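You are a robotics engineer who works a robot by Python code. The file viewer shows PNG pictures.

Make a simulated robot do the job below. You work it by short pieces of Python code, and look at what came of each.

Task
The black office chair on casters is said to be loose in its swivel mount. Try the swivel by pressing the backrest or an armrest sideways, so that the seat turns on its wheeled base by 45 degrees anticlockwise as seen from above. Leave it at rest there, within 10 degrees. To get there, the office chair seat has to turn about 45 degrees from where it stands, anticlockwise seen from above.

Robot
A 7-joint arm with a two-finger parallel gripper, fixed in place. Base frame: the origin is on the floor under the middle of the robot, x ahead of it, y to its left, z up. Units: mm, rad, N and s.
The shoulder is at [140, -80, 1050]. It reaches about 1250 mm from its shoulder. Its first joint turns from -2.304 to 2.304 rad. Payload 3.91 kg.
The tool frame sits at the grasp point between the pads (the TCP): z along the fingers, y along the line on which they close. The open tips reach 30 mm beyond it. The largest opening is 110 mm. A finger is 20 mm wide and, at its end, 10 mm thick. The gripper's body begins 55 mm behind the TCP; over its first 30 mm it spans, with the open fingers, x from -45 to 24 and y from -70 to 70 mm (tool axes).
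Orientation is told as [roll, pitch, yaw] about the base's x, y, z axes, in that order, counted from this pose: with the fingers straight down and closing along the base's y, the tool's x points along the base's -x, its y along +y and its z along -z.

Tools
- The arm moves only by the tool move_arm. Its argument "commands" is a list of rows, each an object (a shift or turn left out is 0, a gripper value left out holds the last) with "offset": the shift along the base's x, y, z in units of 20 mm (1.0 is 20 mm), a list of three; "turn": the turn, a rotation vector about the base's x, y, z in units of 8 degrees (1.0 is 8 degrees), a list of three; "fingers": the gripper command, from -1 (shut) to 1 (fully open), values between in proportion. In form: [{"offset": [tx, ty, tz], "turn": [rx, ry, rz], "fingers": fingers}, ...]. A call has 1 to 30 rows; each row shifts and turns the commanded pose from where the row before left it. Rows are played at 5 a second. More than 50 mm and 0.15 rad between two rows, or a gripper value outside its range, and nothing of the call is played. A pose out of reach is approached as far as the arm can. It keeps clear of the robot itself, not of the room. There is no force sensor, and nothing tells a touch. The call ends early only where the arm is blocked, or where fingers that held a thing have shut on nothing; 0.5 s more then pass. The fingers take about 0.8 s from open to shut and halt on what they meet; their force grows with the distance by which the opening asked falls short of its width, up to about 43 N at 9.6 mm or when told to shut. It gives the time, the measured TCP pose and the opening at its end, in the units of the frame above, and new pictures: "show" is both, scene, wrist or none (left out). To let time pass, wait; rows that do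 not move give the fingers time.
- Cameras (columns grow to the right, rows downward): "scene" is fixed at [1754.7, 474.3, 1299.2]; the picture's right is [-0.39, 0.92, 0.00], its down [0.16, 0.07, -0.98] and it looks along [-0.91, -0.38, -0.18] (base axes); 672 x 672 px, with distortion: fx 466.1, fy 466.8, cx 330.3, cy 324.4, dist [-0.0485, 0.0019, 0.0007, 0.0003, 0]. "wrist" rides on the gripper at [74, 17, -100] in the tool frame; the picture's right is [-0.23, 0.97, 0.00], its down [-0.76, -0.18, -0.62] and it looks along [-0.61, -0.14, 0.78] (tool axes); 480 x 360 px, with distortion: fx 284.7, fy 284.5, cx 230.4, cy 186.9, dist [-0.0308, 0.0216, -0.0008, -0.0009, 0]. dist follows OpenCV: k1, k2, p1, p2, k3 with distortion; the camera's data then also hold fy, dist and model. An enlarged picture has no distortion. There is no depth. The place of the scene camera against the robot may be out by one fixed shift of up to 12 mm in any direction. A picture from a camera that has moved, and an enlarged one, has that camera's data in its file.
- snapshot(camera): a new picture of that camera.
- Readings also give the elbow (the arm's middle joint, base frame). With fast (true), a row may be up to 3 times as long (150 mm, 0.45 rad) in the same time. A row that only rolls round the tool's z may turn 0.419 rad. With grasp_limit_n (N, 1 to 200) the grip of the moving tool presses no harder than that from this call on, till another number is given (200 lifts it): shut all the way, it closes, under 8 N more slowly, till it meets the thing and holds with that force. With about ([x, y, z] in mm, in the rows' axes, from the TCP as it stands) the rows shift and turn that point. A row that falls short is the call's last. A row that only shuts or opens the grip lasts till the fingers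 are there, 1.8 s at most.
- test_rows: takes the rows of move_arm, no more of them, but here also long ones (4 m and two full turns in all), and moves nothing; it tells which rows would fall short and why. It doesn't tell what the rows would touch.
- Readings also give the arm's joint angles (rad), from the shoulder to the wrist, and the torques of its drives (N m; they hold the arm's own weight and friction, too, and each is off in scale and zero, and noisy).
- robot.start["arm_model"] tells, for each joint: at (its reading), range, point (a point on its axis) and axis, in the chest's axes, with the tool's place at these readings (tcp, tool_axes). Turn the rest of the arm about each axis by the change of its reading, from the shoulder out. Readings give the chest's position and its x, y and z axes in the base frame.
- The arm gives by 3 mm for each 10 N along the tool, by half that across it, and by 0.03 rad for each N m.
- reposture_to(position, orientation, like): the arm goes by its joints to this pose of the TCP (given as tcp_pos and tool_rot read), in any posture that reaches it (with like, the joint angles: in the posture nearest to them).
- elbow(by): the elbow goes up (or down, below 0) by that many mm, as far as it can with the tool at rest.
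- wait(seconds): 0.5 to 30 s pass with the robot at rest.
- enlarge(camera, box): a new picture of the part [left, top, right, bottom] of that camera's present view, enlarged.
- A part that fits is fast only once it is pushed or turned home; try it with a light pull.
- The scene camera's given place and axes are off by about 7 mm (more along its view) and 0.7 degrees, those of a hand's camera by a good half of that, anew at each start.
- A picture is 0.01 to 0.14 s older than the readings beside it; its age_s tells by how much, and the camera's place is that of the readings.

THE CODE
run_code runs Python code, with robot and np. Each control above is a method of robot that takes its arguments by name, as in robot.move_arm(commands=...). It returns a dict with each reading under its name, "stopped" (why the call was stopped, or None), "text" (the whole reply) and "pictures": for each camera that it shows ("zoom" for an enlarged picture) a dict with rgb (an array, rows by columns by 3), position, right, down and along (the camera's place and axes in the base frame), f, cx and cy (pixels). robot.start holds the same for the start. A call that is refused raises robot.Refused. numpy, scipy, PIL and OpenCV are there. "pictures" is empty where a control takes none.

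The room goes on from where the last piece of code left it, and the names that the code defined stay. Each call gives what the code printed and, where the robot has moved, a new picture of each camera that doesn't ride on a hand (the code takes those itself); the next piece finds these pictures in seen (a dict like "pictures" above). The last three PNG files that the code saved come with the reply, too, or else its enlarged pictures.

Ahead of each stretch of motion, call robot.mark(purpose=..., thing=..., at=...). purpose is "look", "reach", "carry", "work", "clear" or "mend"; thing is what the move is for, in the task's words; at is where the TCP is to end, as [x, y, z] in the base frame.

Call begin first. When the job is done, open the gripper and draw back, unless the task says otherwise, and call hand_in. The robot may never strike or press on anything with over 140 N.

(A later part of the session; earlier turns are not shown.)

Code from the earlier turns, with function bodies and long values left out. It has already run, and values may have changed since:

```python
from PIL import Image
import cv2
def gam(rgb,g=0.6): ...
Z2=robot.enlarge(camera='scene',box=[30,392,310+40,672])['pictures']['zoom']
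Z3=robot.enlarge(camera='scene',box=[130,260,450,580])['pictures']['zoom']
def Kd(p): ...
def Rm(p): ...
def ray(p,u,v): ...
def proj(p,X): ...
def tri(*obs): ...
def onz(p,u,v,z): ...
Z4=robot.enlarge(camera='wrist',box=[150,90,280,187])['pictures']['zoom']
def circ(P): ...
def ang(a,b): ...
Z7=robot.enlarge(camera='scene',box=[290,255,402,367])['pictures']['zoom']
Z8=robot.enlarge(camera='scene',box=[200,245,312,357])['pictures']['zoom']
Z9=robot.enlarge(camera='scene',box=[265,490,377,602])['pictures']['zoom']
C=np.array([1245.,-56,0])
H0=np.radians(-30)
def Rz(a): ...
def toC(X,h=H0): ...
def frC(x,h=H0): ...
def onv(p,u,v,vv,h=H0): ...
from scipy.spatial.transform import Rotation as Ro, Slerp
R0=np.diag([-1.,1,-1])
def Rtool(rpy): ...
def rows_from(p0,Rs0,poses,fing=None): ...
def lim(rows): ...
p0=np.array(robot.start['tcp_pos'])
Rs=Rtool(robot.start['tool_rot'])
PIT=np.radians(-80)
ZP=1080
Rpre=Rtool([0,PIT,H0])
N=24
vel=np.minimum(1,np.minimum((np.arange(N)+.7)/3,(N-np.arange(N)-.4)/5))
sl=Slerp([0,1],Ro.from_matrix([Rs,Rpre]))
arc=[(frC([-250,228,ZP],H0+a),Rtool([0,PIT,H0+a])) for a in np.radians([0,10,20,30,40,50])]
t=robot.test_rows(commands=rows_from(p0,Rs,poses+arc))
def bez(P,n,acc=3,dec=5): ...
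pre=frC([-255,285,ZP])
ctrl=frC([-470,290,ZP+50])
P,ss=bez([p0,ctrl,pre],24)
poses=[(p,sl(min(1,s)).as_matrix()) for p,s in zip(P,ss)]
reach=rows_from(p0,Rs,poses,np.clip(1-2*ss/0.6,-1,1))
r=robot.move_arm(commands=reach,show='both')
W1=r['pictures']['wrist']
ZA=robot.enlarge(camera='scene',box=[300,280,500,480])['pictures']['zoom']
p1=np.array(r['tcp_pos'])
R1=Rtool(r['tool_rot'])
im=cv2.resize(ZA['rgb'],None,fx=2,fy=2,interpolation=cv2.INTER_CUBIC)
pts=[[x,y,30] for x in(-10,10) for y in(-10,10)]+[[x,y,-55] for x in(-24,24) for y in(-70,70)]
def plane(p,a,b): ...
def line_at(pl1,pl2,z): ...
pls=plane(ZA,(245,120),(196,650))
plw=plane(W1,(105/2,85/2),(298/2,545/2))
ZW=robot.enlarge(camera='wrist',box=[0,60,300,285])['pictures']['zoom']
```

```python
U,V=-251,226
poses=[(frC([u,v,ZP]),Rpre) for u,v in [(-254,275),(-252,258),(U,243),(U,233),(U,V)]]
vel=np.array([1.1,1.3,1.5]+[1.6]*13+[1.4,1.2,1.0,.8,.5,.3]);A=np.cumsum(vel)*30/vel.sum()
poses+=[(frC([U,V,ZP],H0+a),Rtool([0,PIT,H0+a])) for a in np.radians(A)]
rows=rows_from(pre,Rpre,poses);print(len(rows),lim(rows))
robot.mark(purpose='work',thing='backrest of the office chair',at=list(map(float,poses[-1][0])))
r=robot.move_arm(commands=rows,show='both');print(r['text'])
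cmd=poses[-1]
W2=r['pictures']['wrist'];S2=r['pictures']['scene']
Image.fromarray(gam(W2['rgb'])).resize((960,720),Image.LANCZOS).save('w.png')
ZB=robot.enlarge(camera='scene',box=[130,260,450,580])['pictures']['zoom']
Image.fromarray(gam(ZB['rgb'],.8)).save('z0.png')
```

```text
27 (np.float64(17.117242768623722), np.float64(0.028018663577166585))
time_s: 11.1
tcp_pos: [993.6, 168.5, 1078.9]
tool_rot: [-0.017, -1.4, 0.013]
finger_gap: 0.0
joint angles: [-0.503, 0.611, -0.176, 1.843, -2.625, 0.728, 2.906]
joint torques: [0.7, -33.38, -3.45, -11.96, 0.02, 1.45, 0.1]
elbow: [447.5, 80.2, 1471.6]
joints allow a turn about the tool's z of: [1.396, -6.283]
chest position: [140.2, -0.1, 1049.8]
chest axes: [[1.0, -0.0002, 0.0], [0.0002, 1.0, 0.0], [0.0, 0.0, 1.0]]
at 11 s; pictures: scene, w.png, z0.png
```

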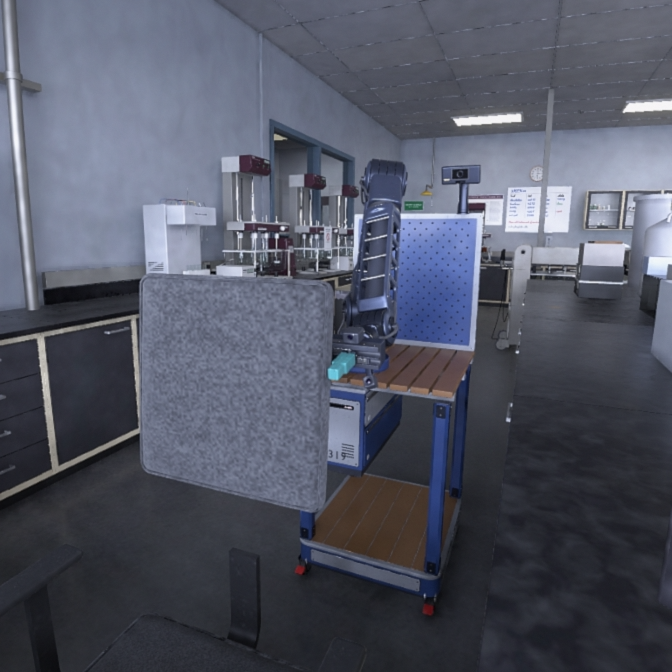

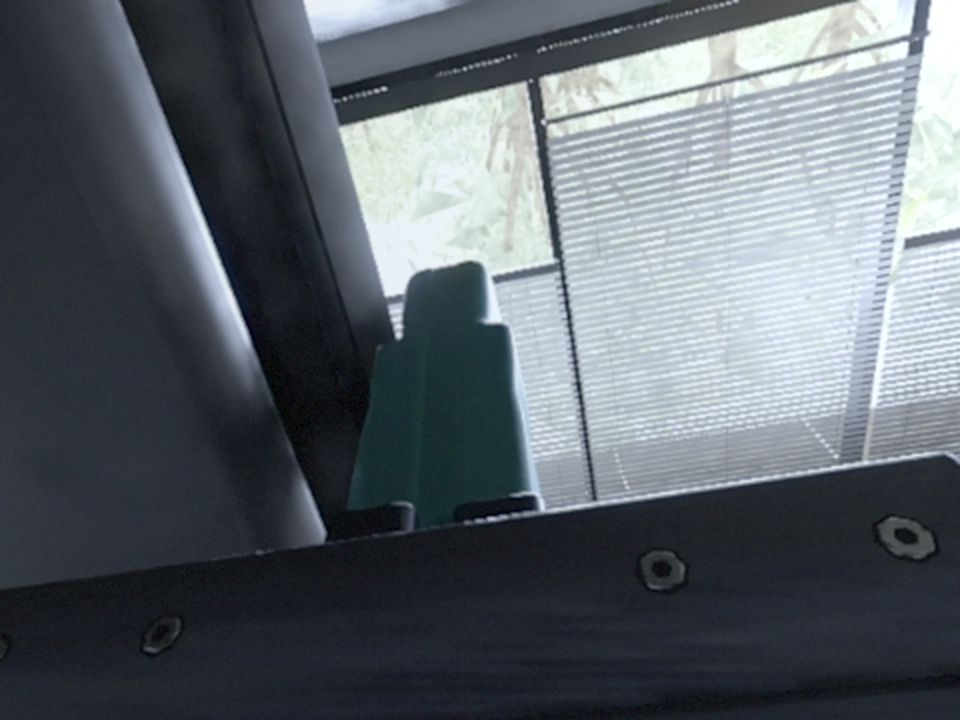

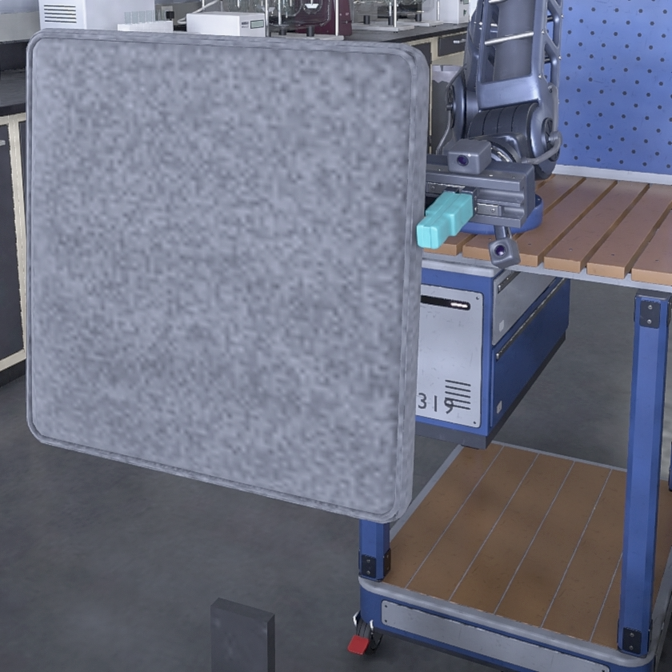

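```python
ZC=robot.enlarge(camera='scene',box=[30,392,350,672])['pictures']['zoom']
# model lines (chair axes) from the first pictures
M=dict(
 pip_p=[onv(Z9,388,430,207),onv(Z7,368,310,207)],
 pip_m=[onv(Z3,190,425,-207),onv(Z8,160,235,-207)],
 pip_low=[onv(Z3,197,440,-190),onv(Z9,345,452,190)],
 pip_top=[onv(Z8,185,200,-190),onv(Z7,325,247,190)],
 bar=[onv(Z9,112,508,-33),onv(Z9,150,492,-33)],
 bar2=[onv(Z9,112,508,-33),onv(Z9,220,627,35)],
 seat=[toC(onz(Z2,410,512,448)),toC(onz(Z2,517,668,448))],
 seat2=[toC(onz(Z2,395,510,448)),toC(onz(Z2,60,670,448))],
 arm=[toC(onz(Z2,275,323,665)),toC(onz(Z2,56,393,665))])
for k,v in M.items(): print(k,v)
def overlay(Z,deg,name,sh=(0,0,0),g=.7):
    im=cv2.resize(gam(Z['rgb'],g),None,fx=2,fy=2,interpolation=cv2.INTER_CUBIC)
    for k,(a,b) in M.items():
        for t in np.linspace(0,1,8):
            uv=proj(Z,frC(a+(b-a)*t,H0+np.radians(deg))+sh)[0]
            cv2.circle(im,tuple(int(round(k)) for k in uv*2+.5),2,(255,0,0),-1)
    Image.fromarray(im).save(name)
overlay(ZB,30,'z0.png');overlay(ZC,30,'z1.png')
```

```text
pip_p [array([-206. ,  207. ,  810.5]), array([-244.7,  207. , 1205.4])]
pip_m [array([-205.3, -207. ,  803.8]), array([-243., -207., 1207.])]
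pip_low [array([-205.3, -190. ,  793.5]), array([-204.4,  190. ,  794.2])]
pip_top [array([-245.1, -190. , 1220.4]), array([-245.2,  190. , 1218.8])]
bar [array([-262.8,  -33. ,  605.5]), array([-278.9,  -33. ,  604.2])]
bar2 [array([-262.8,  -33. ,  605.5]), array([-264.2,   35. ,  602.9])]
seat [array([-188.2, -194.8,  448. ]), array([-191. ,   45.8,  448. ])]
seat2 [array([-175.5, -208.2,  448. ]), array([ 159.4, -216.4,  448. ])]
arm [array([ -86.4, -318.8,  665. ]), array([ 130.6, -329. ,  665. ])]
at 11 s; pictures: z0.png, z1.png
```

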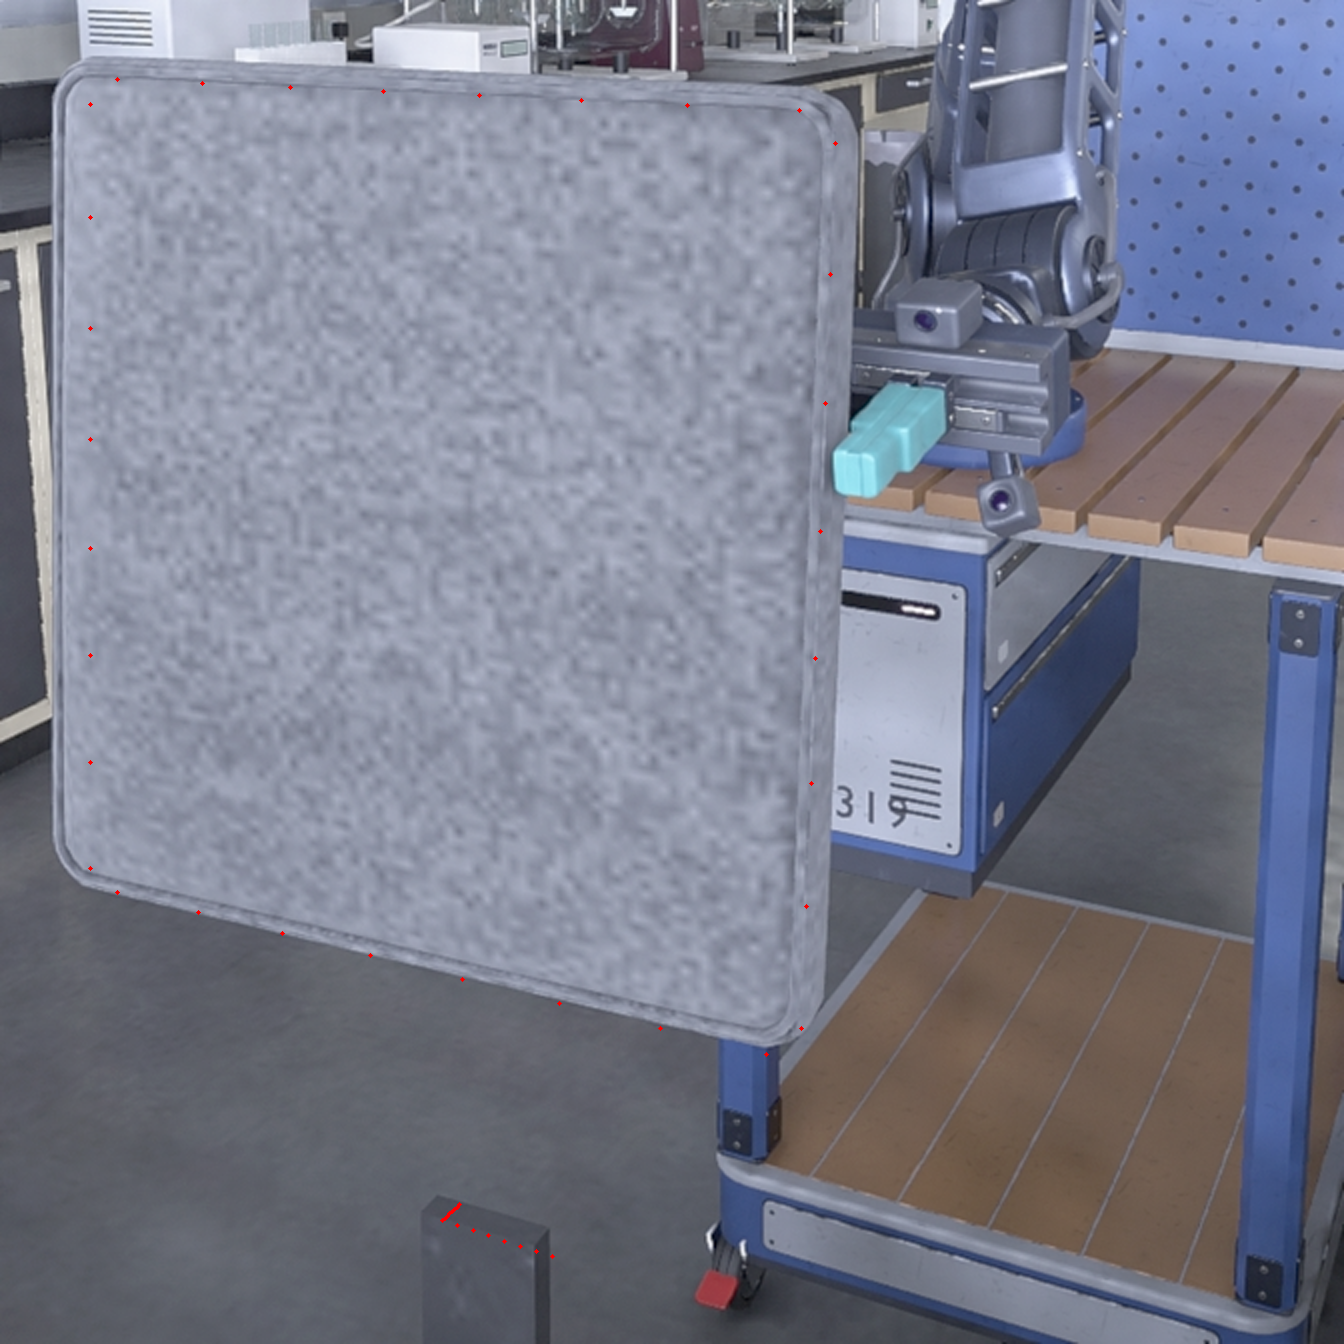

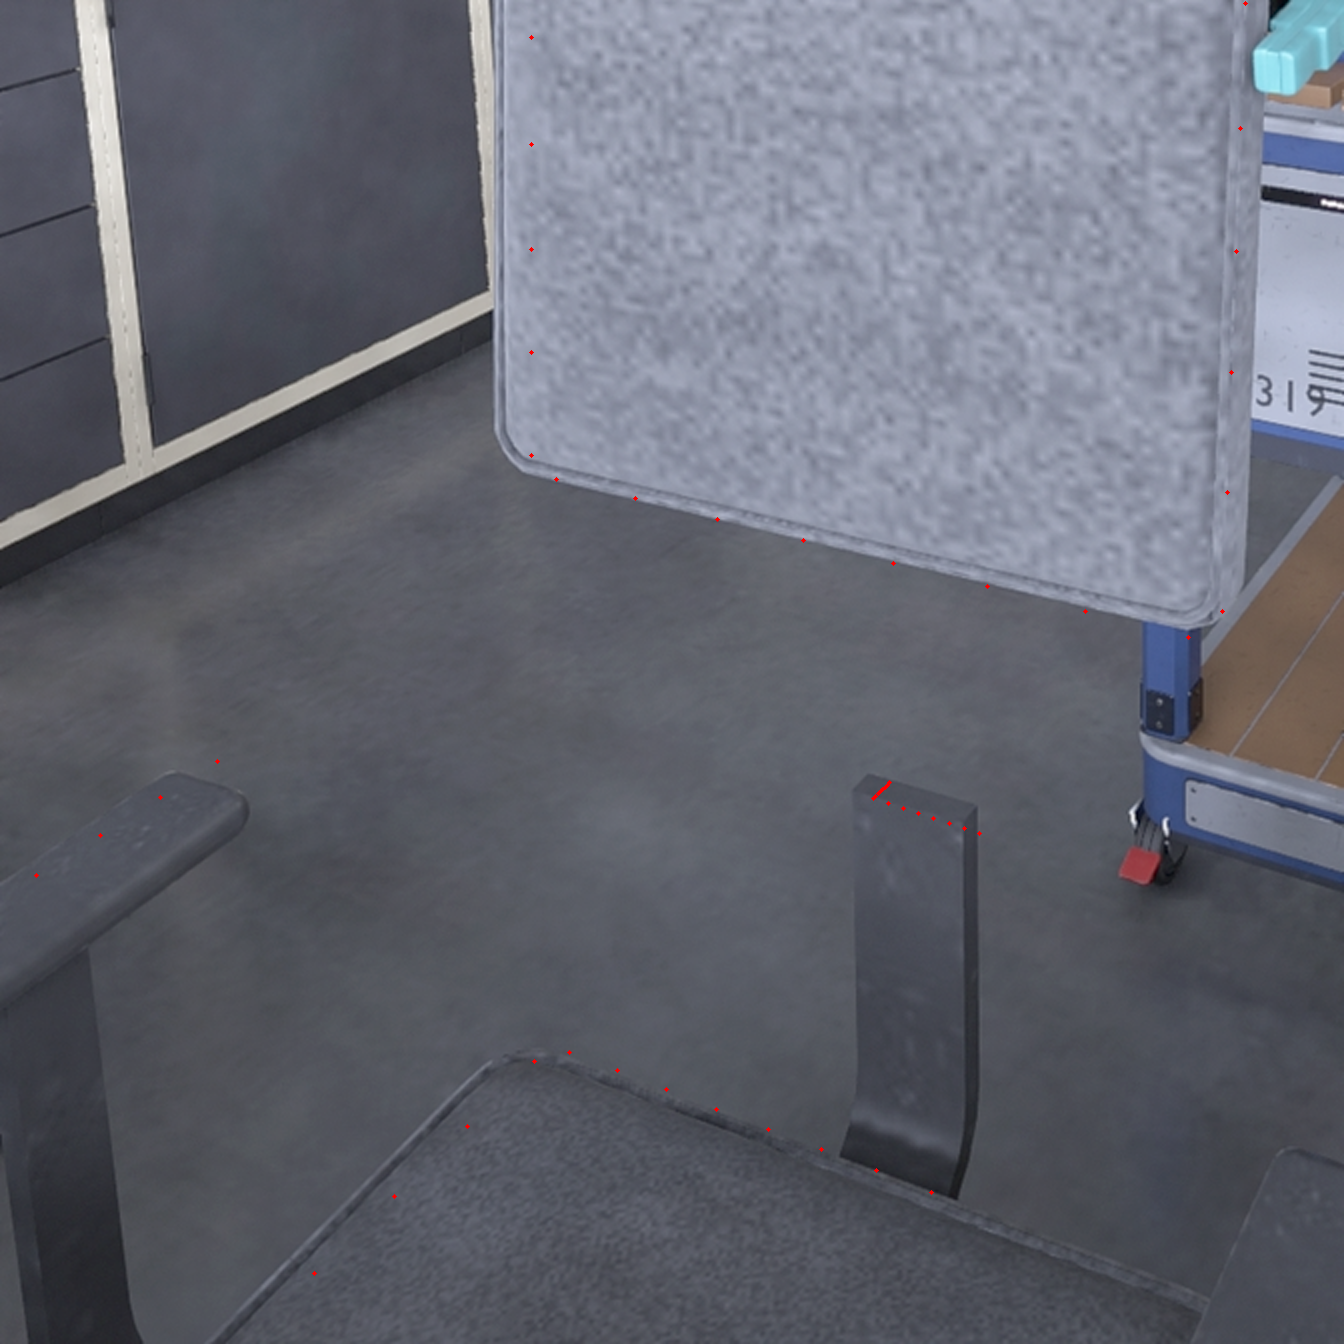

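```python
from scipy.optimize import least_squares
def fit(obs,free):
    def res(x):
        out=[]
        sh=np.array([x[1],x[2],0]) if free else np.zeros(3)
        for k,Z,pts in obs:
            a,b=[proj(Z,frC(m,H0+np.radians(x[0]))+sh)[0] for m in M[k]]
            d=(b-a)/np.linalg.norm(b-a);n=np.array([-d[1],d[0]])
            out+=[n@(np.array(p)/2-a) for p in pts]
        return out
    s=least_squares(res,[30,0,0]);return s.x.round(1),np.round(s.fun,1)
obs=[('pip_p',ZB,[(823,150),(793,980)]),('pip_m',ZB,[(62,110),(62,840)]),('pip_low',ZB,[(100,880),(750,1032)]),('pip_top',ZB,[(100,76),(790,107)]),
('bar',ZB,[(421,1211),(439,1195)]),('bar2',ZB,[(421,1211),(535,1244)]),('seat',ZC,[(580,1064),(1190,1308)]),('seat2',ZC,[(480,1075),(215,1338)]),('arm',ZC,[(160,778),(2,880)])]
print(fit(obs,False));print(fit(obs,True))
s=robot.snapshot(camera='wrist');print(s.get('time_s'));W3=s['pictures']['wrist']
Image.fromarray(gam(W3['rgb'],.5)).resize((960,720),Image.LANCZOS).save('w.png')
ZD=robot.enlarge(camera='scene',box=[290,310,402,422])['pictures']['zoom']
Image.fromarray(ZD['rgb']).save('z0.png')
```

```text
(array([32.1,  0. ,  0. ]), array([ 0.9, -0.1, -1.5, -3.1, -7.8, -4.2, -1.5, -0.2, -3.5, -2.9, -2.1,
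       -2.5, -1.6, 15. ,  9.6, 11. ,  6.6,  7.1]))
(array([30.6, -0.2, -9.9]), array([ 6.8,  6.5, -3. , -3.9, -4.7, -7.3, -0.9, -0.8, -1.4, -1.1, -1.2,
       -2.9,  2.6, 10.3,  5.5,  2.8,  1.7,  0.5]))
None
at 11 s; pictures: w.png, z0.png
```

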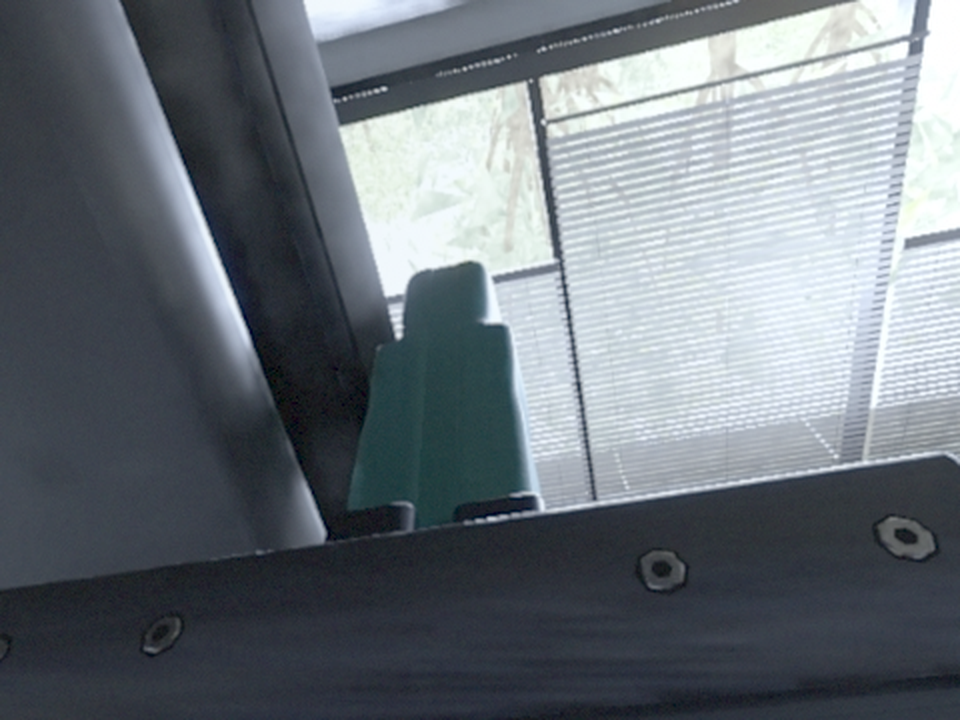

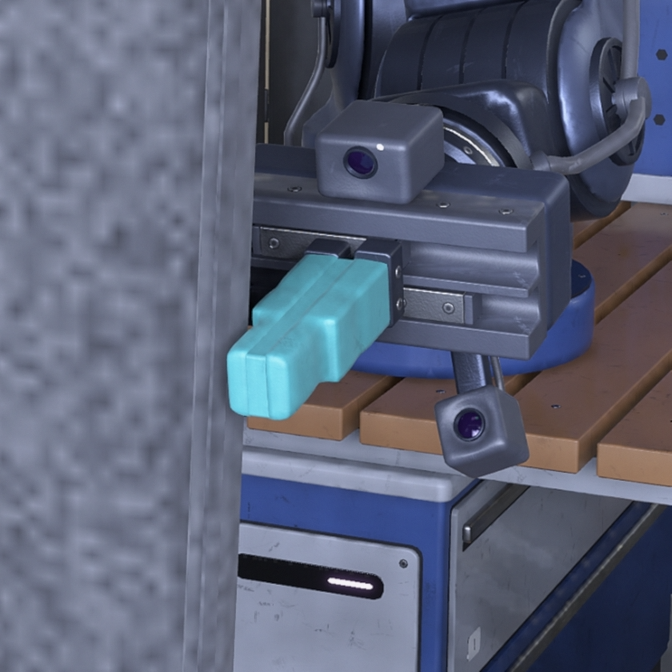

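```python
vel=np.array([.5,.9,1.2,1.4,1.5,1.5,1.5,1.4,1.2,1.0,.8,.6,.4,.2]);A=np.cumsum(vel)*14/vel.sum()
poses=[(frC([U,V,ZP],H0+np.radians(30+a)),Rtool([0,PIT,H0+np.radians(30+0.5*a)])) for a in A]
rows=rows_from(cmd[0],cmd[1],poses);print(len(rows),lim(rows))
t=robot.test_rows(commands=rows)['text'];print(t)
if 'every row is in reach' in t:
    robot.mark(purpose='work',thing='backrest of the office chair',at=list(map(float,poses[-1][0])))
    r=robot.move_arm(commands=rows,show='both');print(r['text'])
    cmd=poses[-1]
    W4=r['pictures']['wrist']
    Image.fromarray(gam(W4['rgb'])).resize((960,720),Image.LANCZOS).save('w.png')
    ZE=robot.enlarge(camera='scene',box=[80,250,400,570])['pictures']['zoom']
    ZF=robot.enlarge(camera='scene',box=[0,372,380,672])['pictures']['zoom']
    overlay(ZE,45,'z0.png');overlay(ZF,45,'z1.png')
```

```text
14 (np.float64(8.779390533162687), np.float64(0.012997132727617376))
every row is in reach
time_s: 14.4
tcp_pos: [946.3, 103.5, 1081.1]
tool_rot: [-0.008, -1.396, 0.132]
finger_gap: 0.0
joint angles: [0.253, 0.602, 0.635, 2.019, -2.855, 0.864, 2.635]
joint torques: [0.62, -28.92, 6.86, -11.48, -0.18, 1.29, -0.05]
elbow: [474.4, -135.2, 1474.8]
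joints allow a turn about the tool's z of: [1.571, -5.585]
chest position: [140.2, -0.1, 1049.8]
chest axes: [[1.0, -0.0002, 0.0], [0.0002, 1.0, 0.0], [0.0, 0.0, 1.0]]
at 14 s; pictures: scene, w.png, z0.png, z1.png
```

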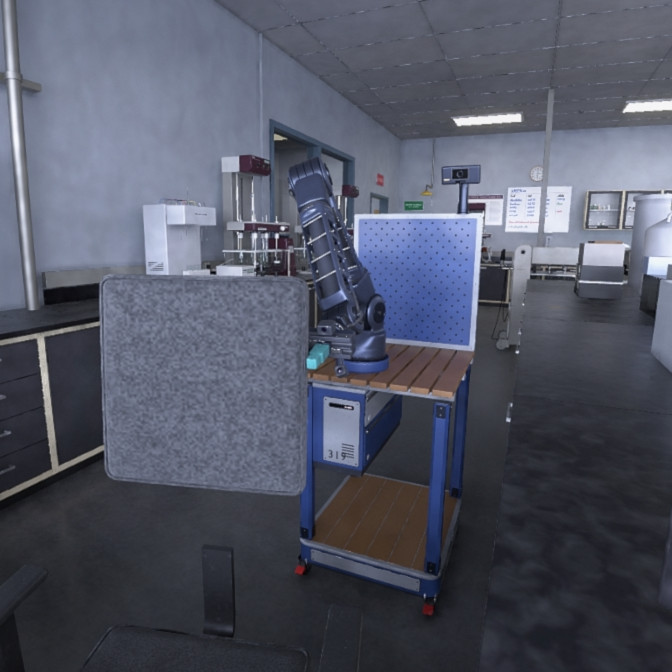

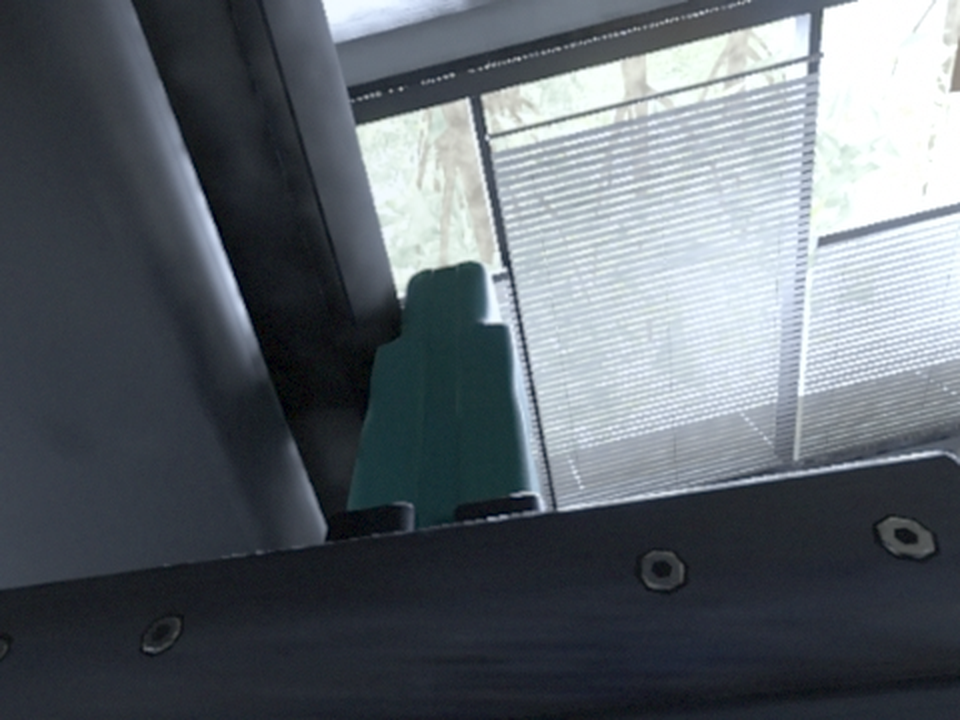

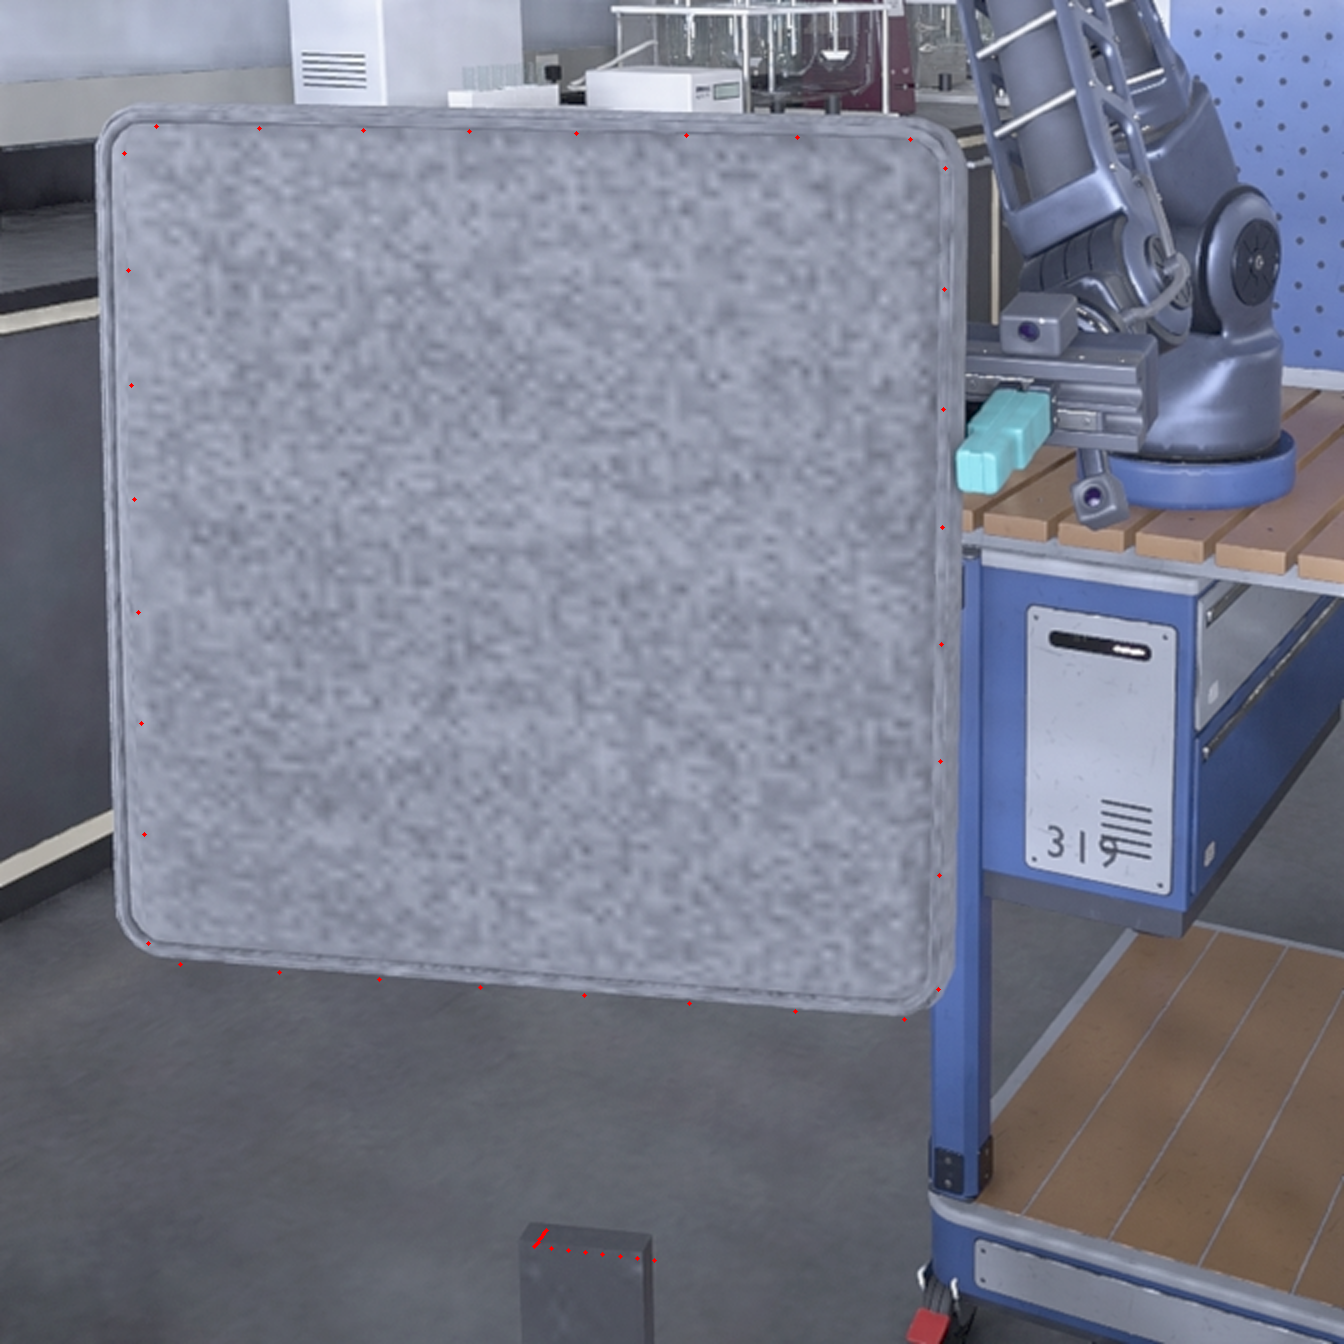

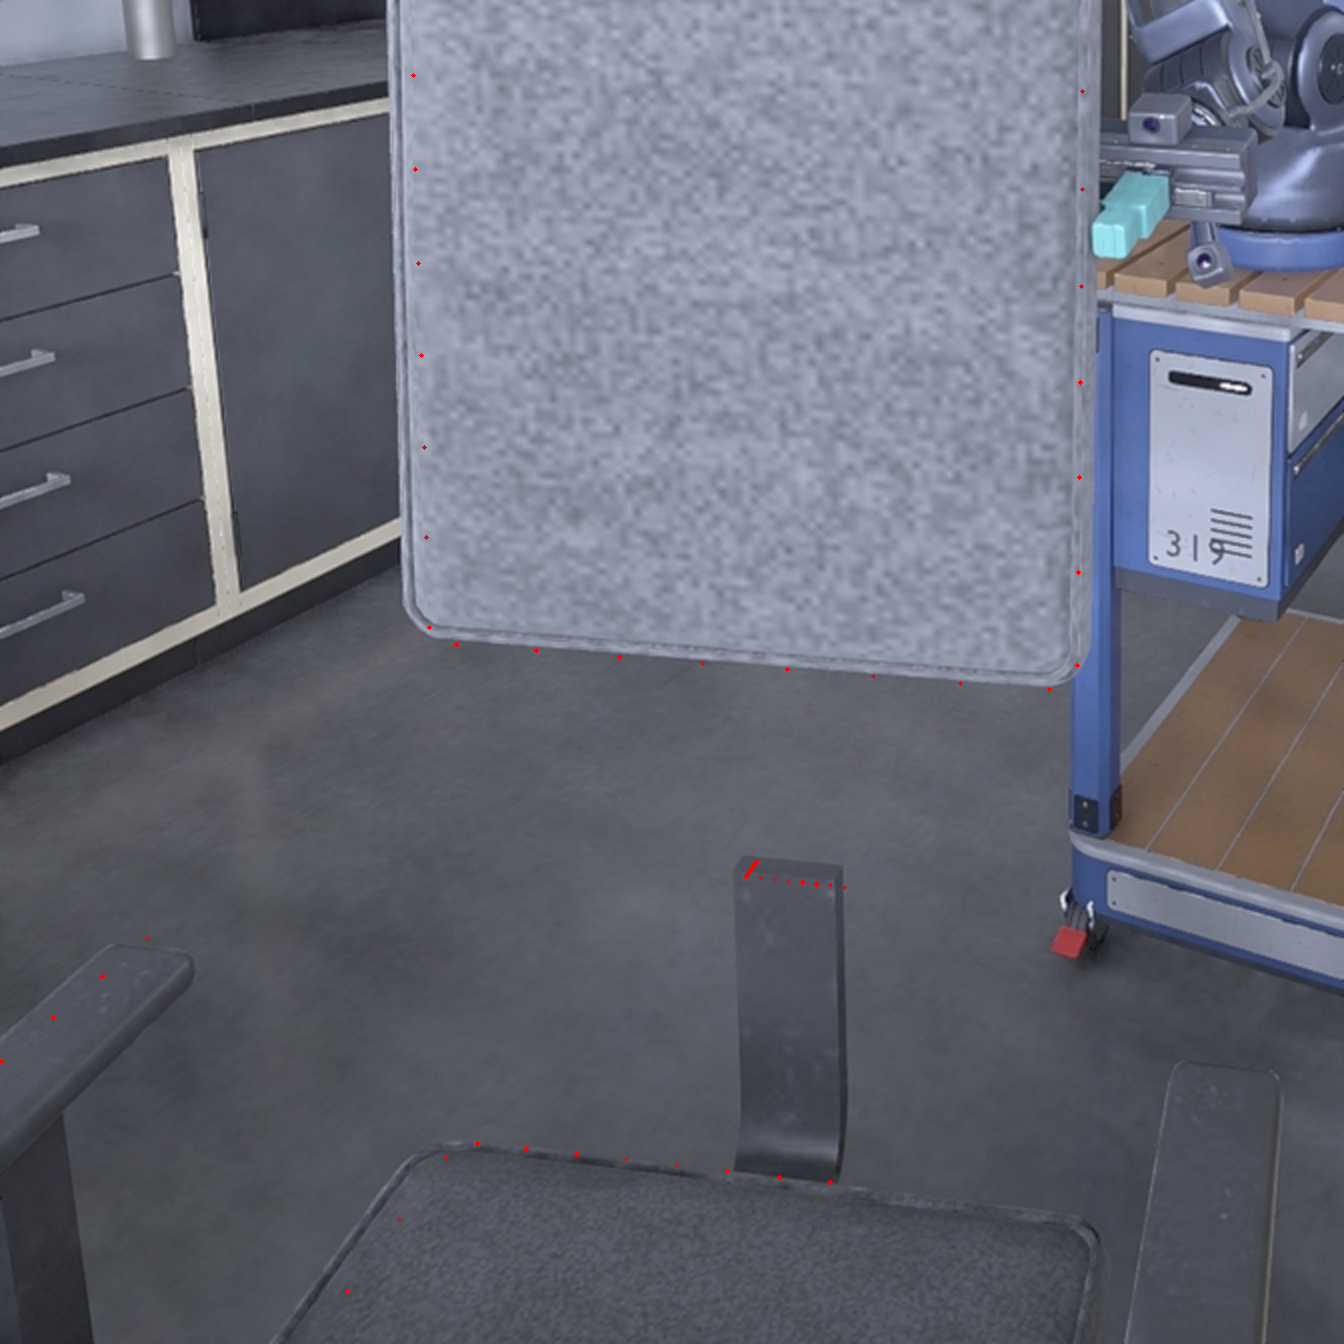

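```python
obs=[('pip_p',ZE,[(938,180),(931,950)]),('pip_m',ZE,[(108,160),(127,900)]),('pip_low',ZE,[(180,953),(890,1003)]),('pip_top',ZE,[(150,123),(900,137)]),
('bar',ZE,[(520,1241),(530,1223)]),('bar2',ZE,[(520,1241),(643,1253)]),('seat',ZF,[(480,1147),(1060,1217)]),('seat2',ZF,[(400,1170),(278,1338)]),('arm',ZF,[(100,950),(2,1029)])]
print(fit(obs,False));print(fit(obs,True))
am=robot.start['arm_model'];ch=np.array(robot.start['chest position'])
def fk(q):
    p=np.array(am['tcp']);R=np.array(am['tool_axes']).T
    for i in range(6,-1,-1):
        Q=Ro.from_rotvec(np.array(am['axis'][i])*(q[i]-am['at'][i])).as_matrix();o=np.array(am['point'][i])
        p=o+Q@(p-o);R=Q@R
    return p+ch,R
def err(q,p,R):
    a,B=fk(q);return np.r_[(p-a)/1000,Ro.from_matrix(R@B.T).as_rotvec()*.3]
def sim(q,poses):
    q=np.array(q,float);out=[]
    for p,R in poses:
        for _ in range(8):
            e=err(q,p,R);J=np.array([(e-err(q+1e-5*d,p,R))/1e-5 for d in np.eye(7)]).T
            q=q+J.T@np.linalg.solve(J@J.T+1e-5*np.eye(6),e)
        out.append(q.copy())
    return np.array(out)
H1=H0+np.radians(45)
end=np.array([680,260,1280.]);Rend=Rtool([0,np.radians(-5),np.radians(-20)])
P,ss=bez([cmd[0],frC([-330,340,ZP+10],H1),end],18,acc=4,dec=4)
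sl2=Slerp([0,1],Ro.from_matrix([cmd[1],Rend]))
poses=[(p,Rtool([0,np.radians(-80+75*s**1.5),np.radians(7-27*min(1,s*1.5))])) for p,s in zip(P,ss)]
back=rows_from(cmd[0],cmd[1],poses,np.clip(-1+2*(ss-.35)/.5,-1,1));print(lim(back))
print(sim(r['joint angles'],poses).round(2))
for p,R in poses[:10]: print(toC(p+R@[0,-10,30],H1),toC(p+R@[-24,-70,-55],H1))
print(robot.test_rows(commands=back)['text'])
```

```text
(array([46.5,  0. ,  0. ]), array([ 2.4,  1. ,  1.6, -1. , -8. , -4.4, -1.8, -0.2, -1.6, -2.4, -2.4,
       -2.4, -1.2,  8.5, 11.6, 12.4,  9.4, 11.7]))
(array([ 44.3,   0.7, -13.3]), array([ 7.3,  7.2, -1.6, -2.9, -2.7, -6.9, -0.9, -0.6,  0.7, -0.6,  0.1,
       -1.5,  5.4,  5.1,  6.9,  4.1,  3. ,  3.4]))
(np.float64(26.395540062070587), np.float64(0.12418973615800402))
[[ 0.24  0.6   0.63  2.02 -2.83  0.87  2.63]
 [ 0.22  0.58  0.63  2.04 -2.78  0.88  2.61]
 [ 0.19  0.56  0.63  2.05 -2.69  0.89  2.58]
 [ 0.15  0.52  0.63  2.07 -2.55  0.88  2.53]
 [ 0.11  0.48  0.62  2.08 -2.38  0.86  2.45]
 [ 0.07  0.43  0.62  2.07 -2.19  0.83  2.35]
 [ 0.03  0.39  0.63  2.06 -1.98  0.8   2.23]
 [ 0.01  0.35  0.64  2.04 -1.75  0.79  2.09]
 [ 0.    0.32  0.66  2.01 -1.52  0.8   1.94]
 [ 0.01  0.29  0.7   1.97 -1.3   0.83  1.79]
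 [ 0.03  0.28  0.74  1.92 -1.09  0.89  1.66]
 [ 0.06  0.26  0.79  1.88 -0.91  0.94  1.53]
 [ 0.1   0.25  0.83  1.83 -0.73  1.    1.4 ]
 [ 0.14  0.24  0.87  1.78 -0.57  1.08  1.3 ]
 [ 0.17  0.24  0.9   1.74 -0.45  1.16  1.22]
 [ 0.18  0.25  0.93  1.7  -0.36  1.23  1.18]
 [ 0.19  0.25  0.94  1.68 -0.31  1.27  1.16]
 [ 0.2   0.26  0.94  1.68 -0.3   1.28  1.16]]
[-222.1  219.8 1075.1] [-309.5  172.2 1113.7]
[-229.2  228.  1076.2] [-317.3  182.2 1115.5]
[-240.8  240.8 1078.7] [-329.4  197.8 1119.9]
[-256.9  257.8 1083.8] [-345.5  218.4 1128.4]
[-274.4  275.4 1091.3] [-362.3  239.6 1140.3]
[-292.1  292.2 1100.4] [-378.2  259.6 1154.4]
[-309.8  308.4 1110.9] [-393.3  278.3 1170.3]
[-327.5  324.  1122.7] [-407.5  295.7 1187.4]
[-345.2  339.1 1135.4] [-421.   311.8 1205.5]
[-363.   353.9 1149.1] [-433.8  326.6 1224.2]
every row is in reach
at 14 s; pictures: scene
```

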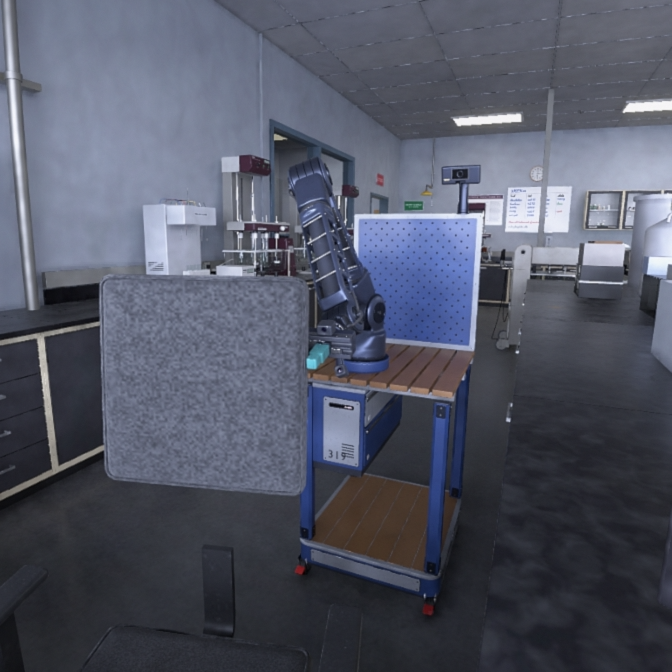

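```python
robot.mark(purpose='clear',thing='backrest of the office chair',at=list(map(float,end)))
r=robot.move_arm(commands=back,show='both');print(r['text'])
W5=r['pictures']['wrist']
im=cv2.resize(gam(W5['rgb'],.7),None,fx=3,fy=3,interpolation=cv2.INTER_CUBIC)
legs=[onz(Z4,u/2,v/2,80) for u,v in [(127,268),(545,135),(803,450)]]
for L in legs+[C+[0,0,120]]:
    uv=proj(W5,L)[0];print(uv);cv2.circle(im,tuple(int(k) for k in uv*3+1),4,(255,0,0),-1)
Image.fromarray(im).save('w.png')
ZG=robot.enlarge(camera='scene',box=[80,250,400,570])['pictures']['zoom']
overlay(ZG,45,'z0.png')
g=lambda z:cv2.cvtColor(z['rgb'][80:450,80:440],cv2.COLOR_RGB2GRAY).astype(np.float32)
print(cv2.phaseCorrelate(g(ZE),g(ZG)))
```

```text
time_s: 18.4
tcp_pos: [681.1, 260.3, 1280.8]
tool_rot: [0.005, -0.089, -0.351]
finger_gap: 109.4
joint angles: [0.229, 0.267, 0.986, 1.676, -0.312, 1.283, 1.171]
joint torques: [-0.68, -18.44, 5.45, -15.11, -0.04, 0.01, 0.16]
elbow: [310.9, -82.3, 1564.9]
joints allow a turn about the tool's z of: [1.92, -4.887]
chest position: [140.2, -0.1, 1049.8]
chest axes: [[1.0, -0.0002, 0.0], [0.0002, 1.0, 0.0], [0.0, 0.0, 1.0]]
[172.9477126  101.69631855]
[229.12924313  54.89689169]
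[290.14606807  94.84718208]
[233.56359812 120.40137451]
((-0.05525319643297166, 0.49794143845329586), 1.0133100043402778)
at 18 s; pictures: scene, w.png, z0.png
```

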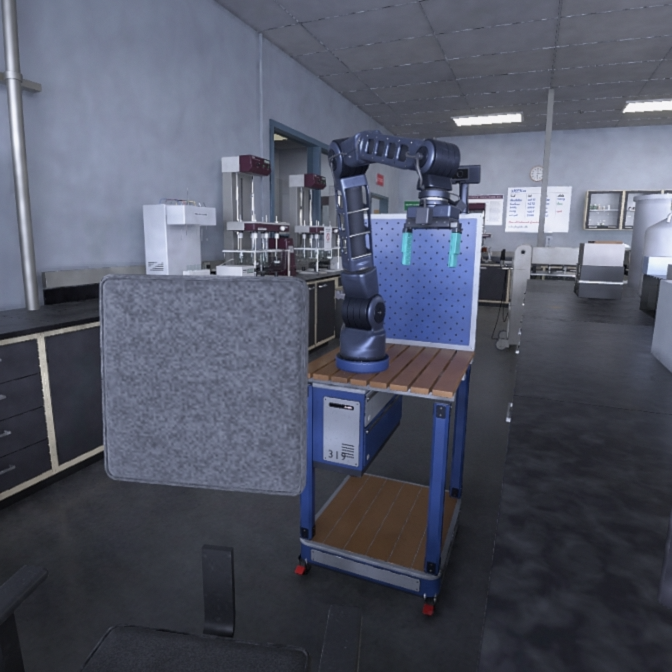

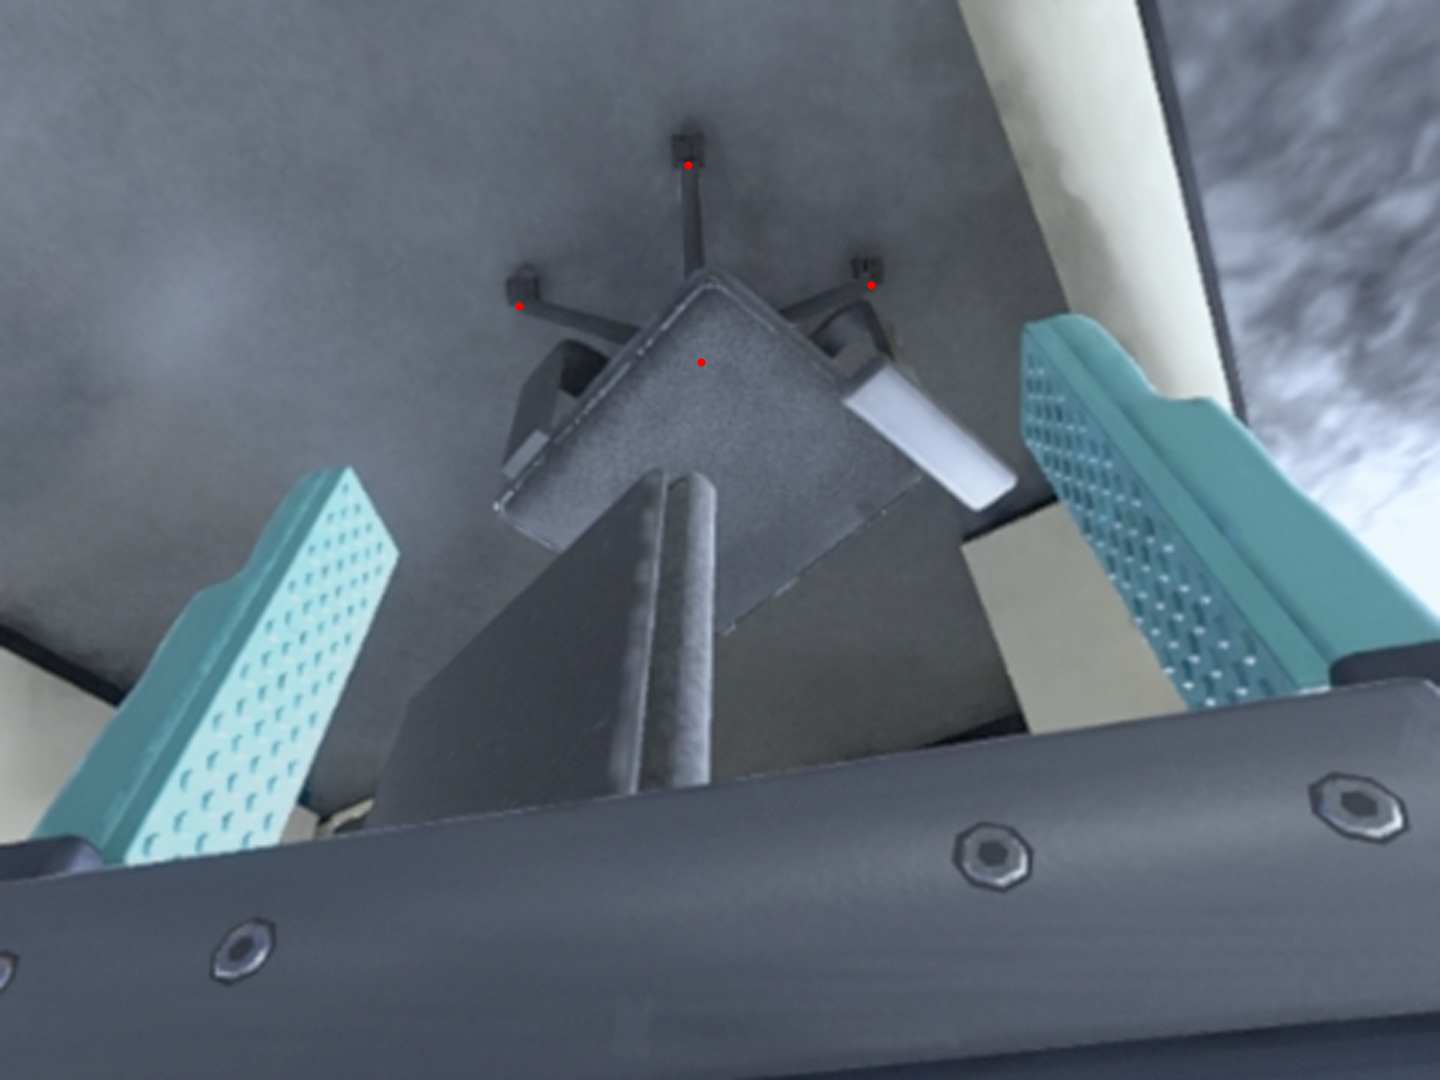

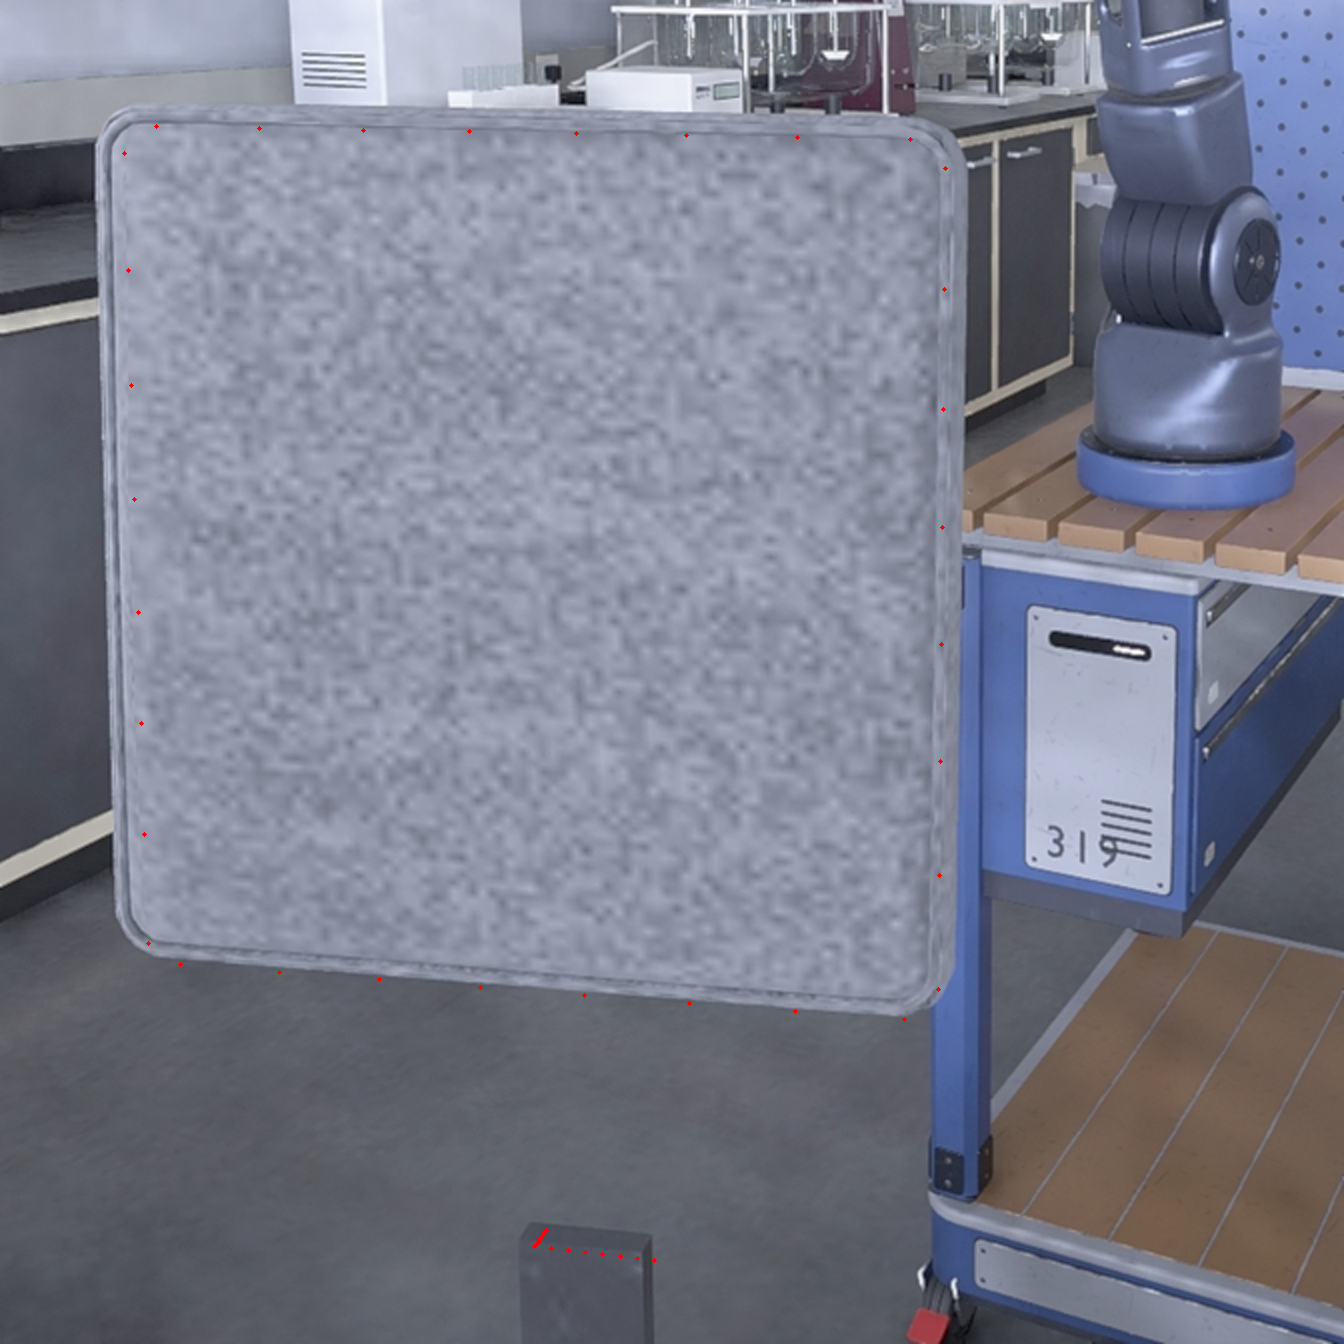

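```python
a=onz(W5,505/3,500/3,445);b=onz(W5,695/3,292/3,445);print('seat back edge turn',ang(a,b)-59.64)
a=onz(W5,412/3,698/3,800);b=onz(W5,648/3,472/3,800);print('backrest low edge turn',ang(a,b)-60.4)
```

```text
seat back edge turn 46.39139618765692
backrest low edge turn 45.12641064674353
at 18 s; pictures: none, as the robot has not moved
```

Request:
hand_in()

```text
Handed in.
```

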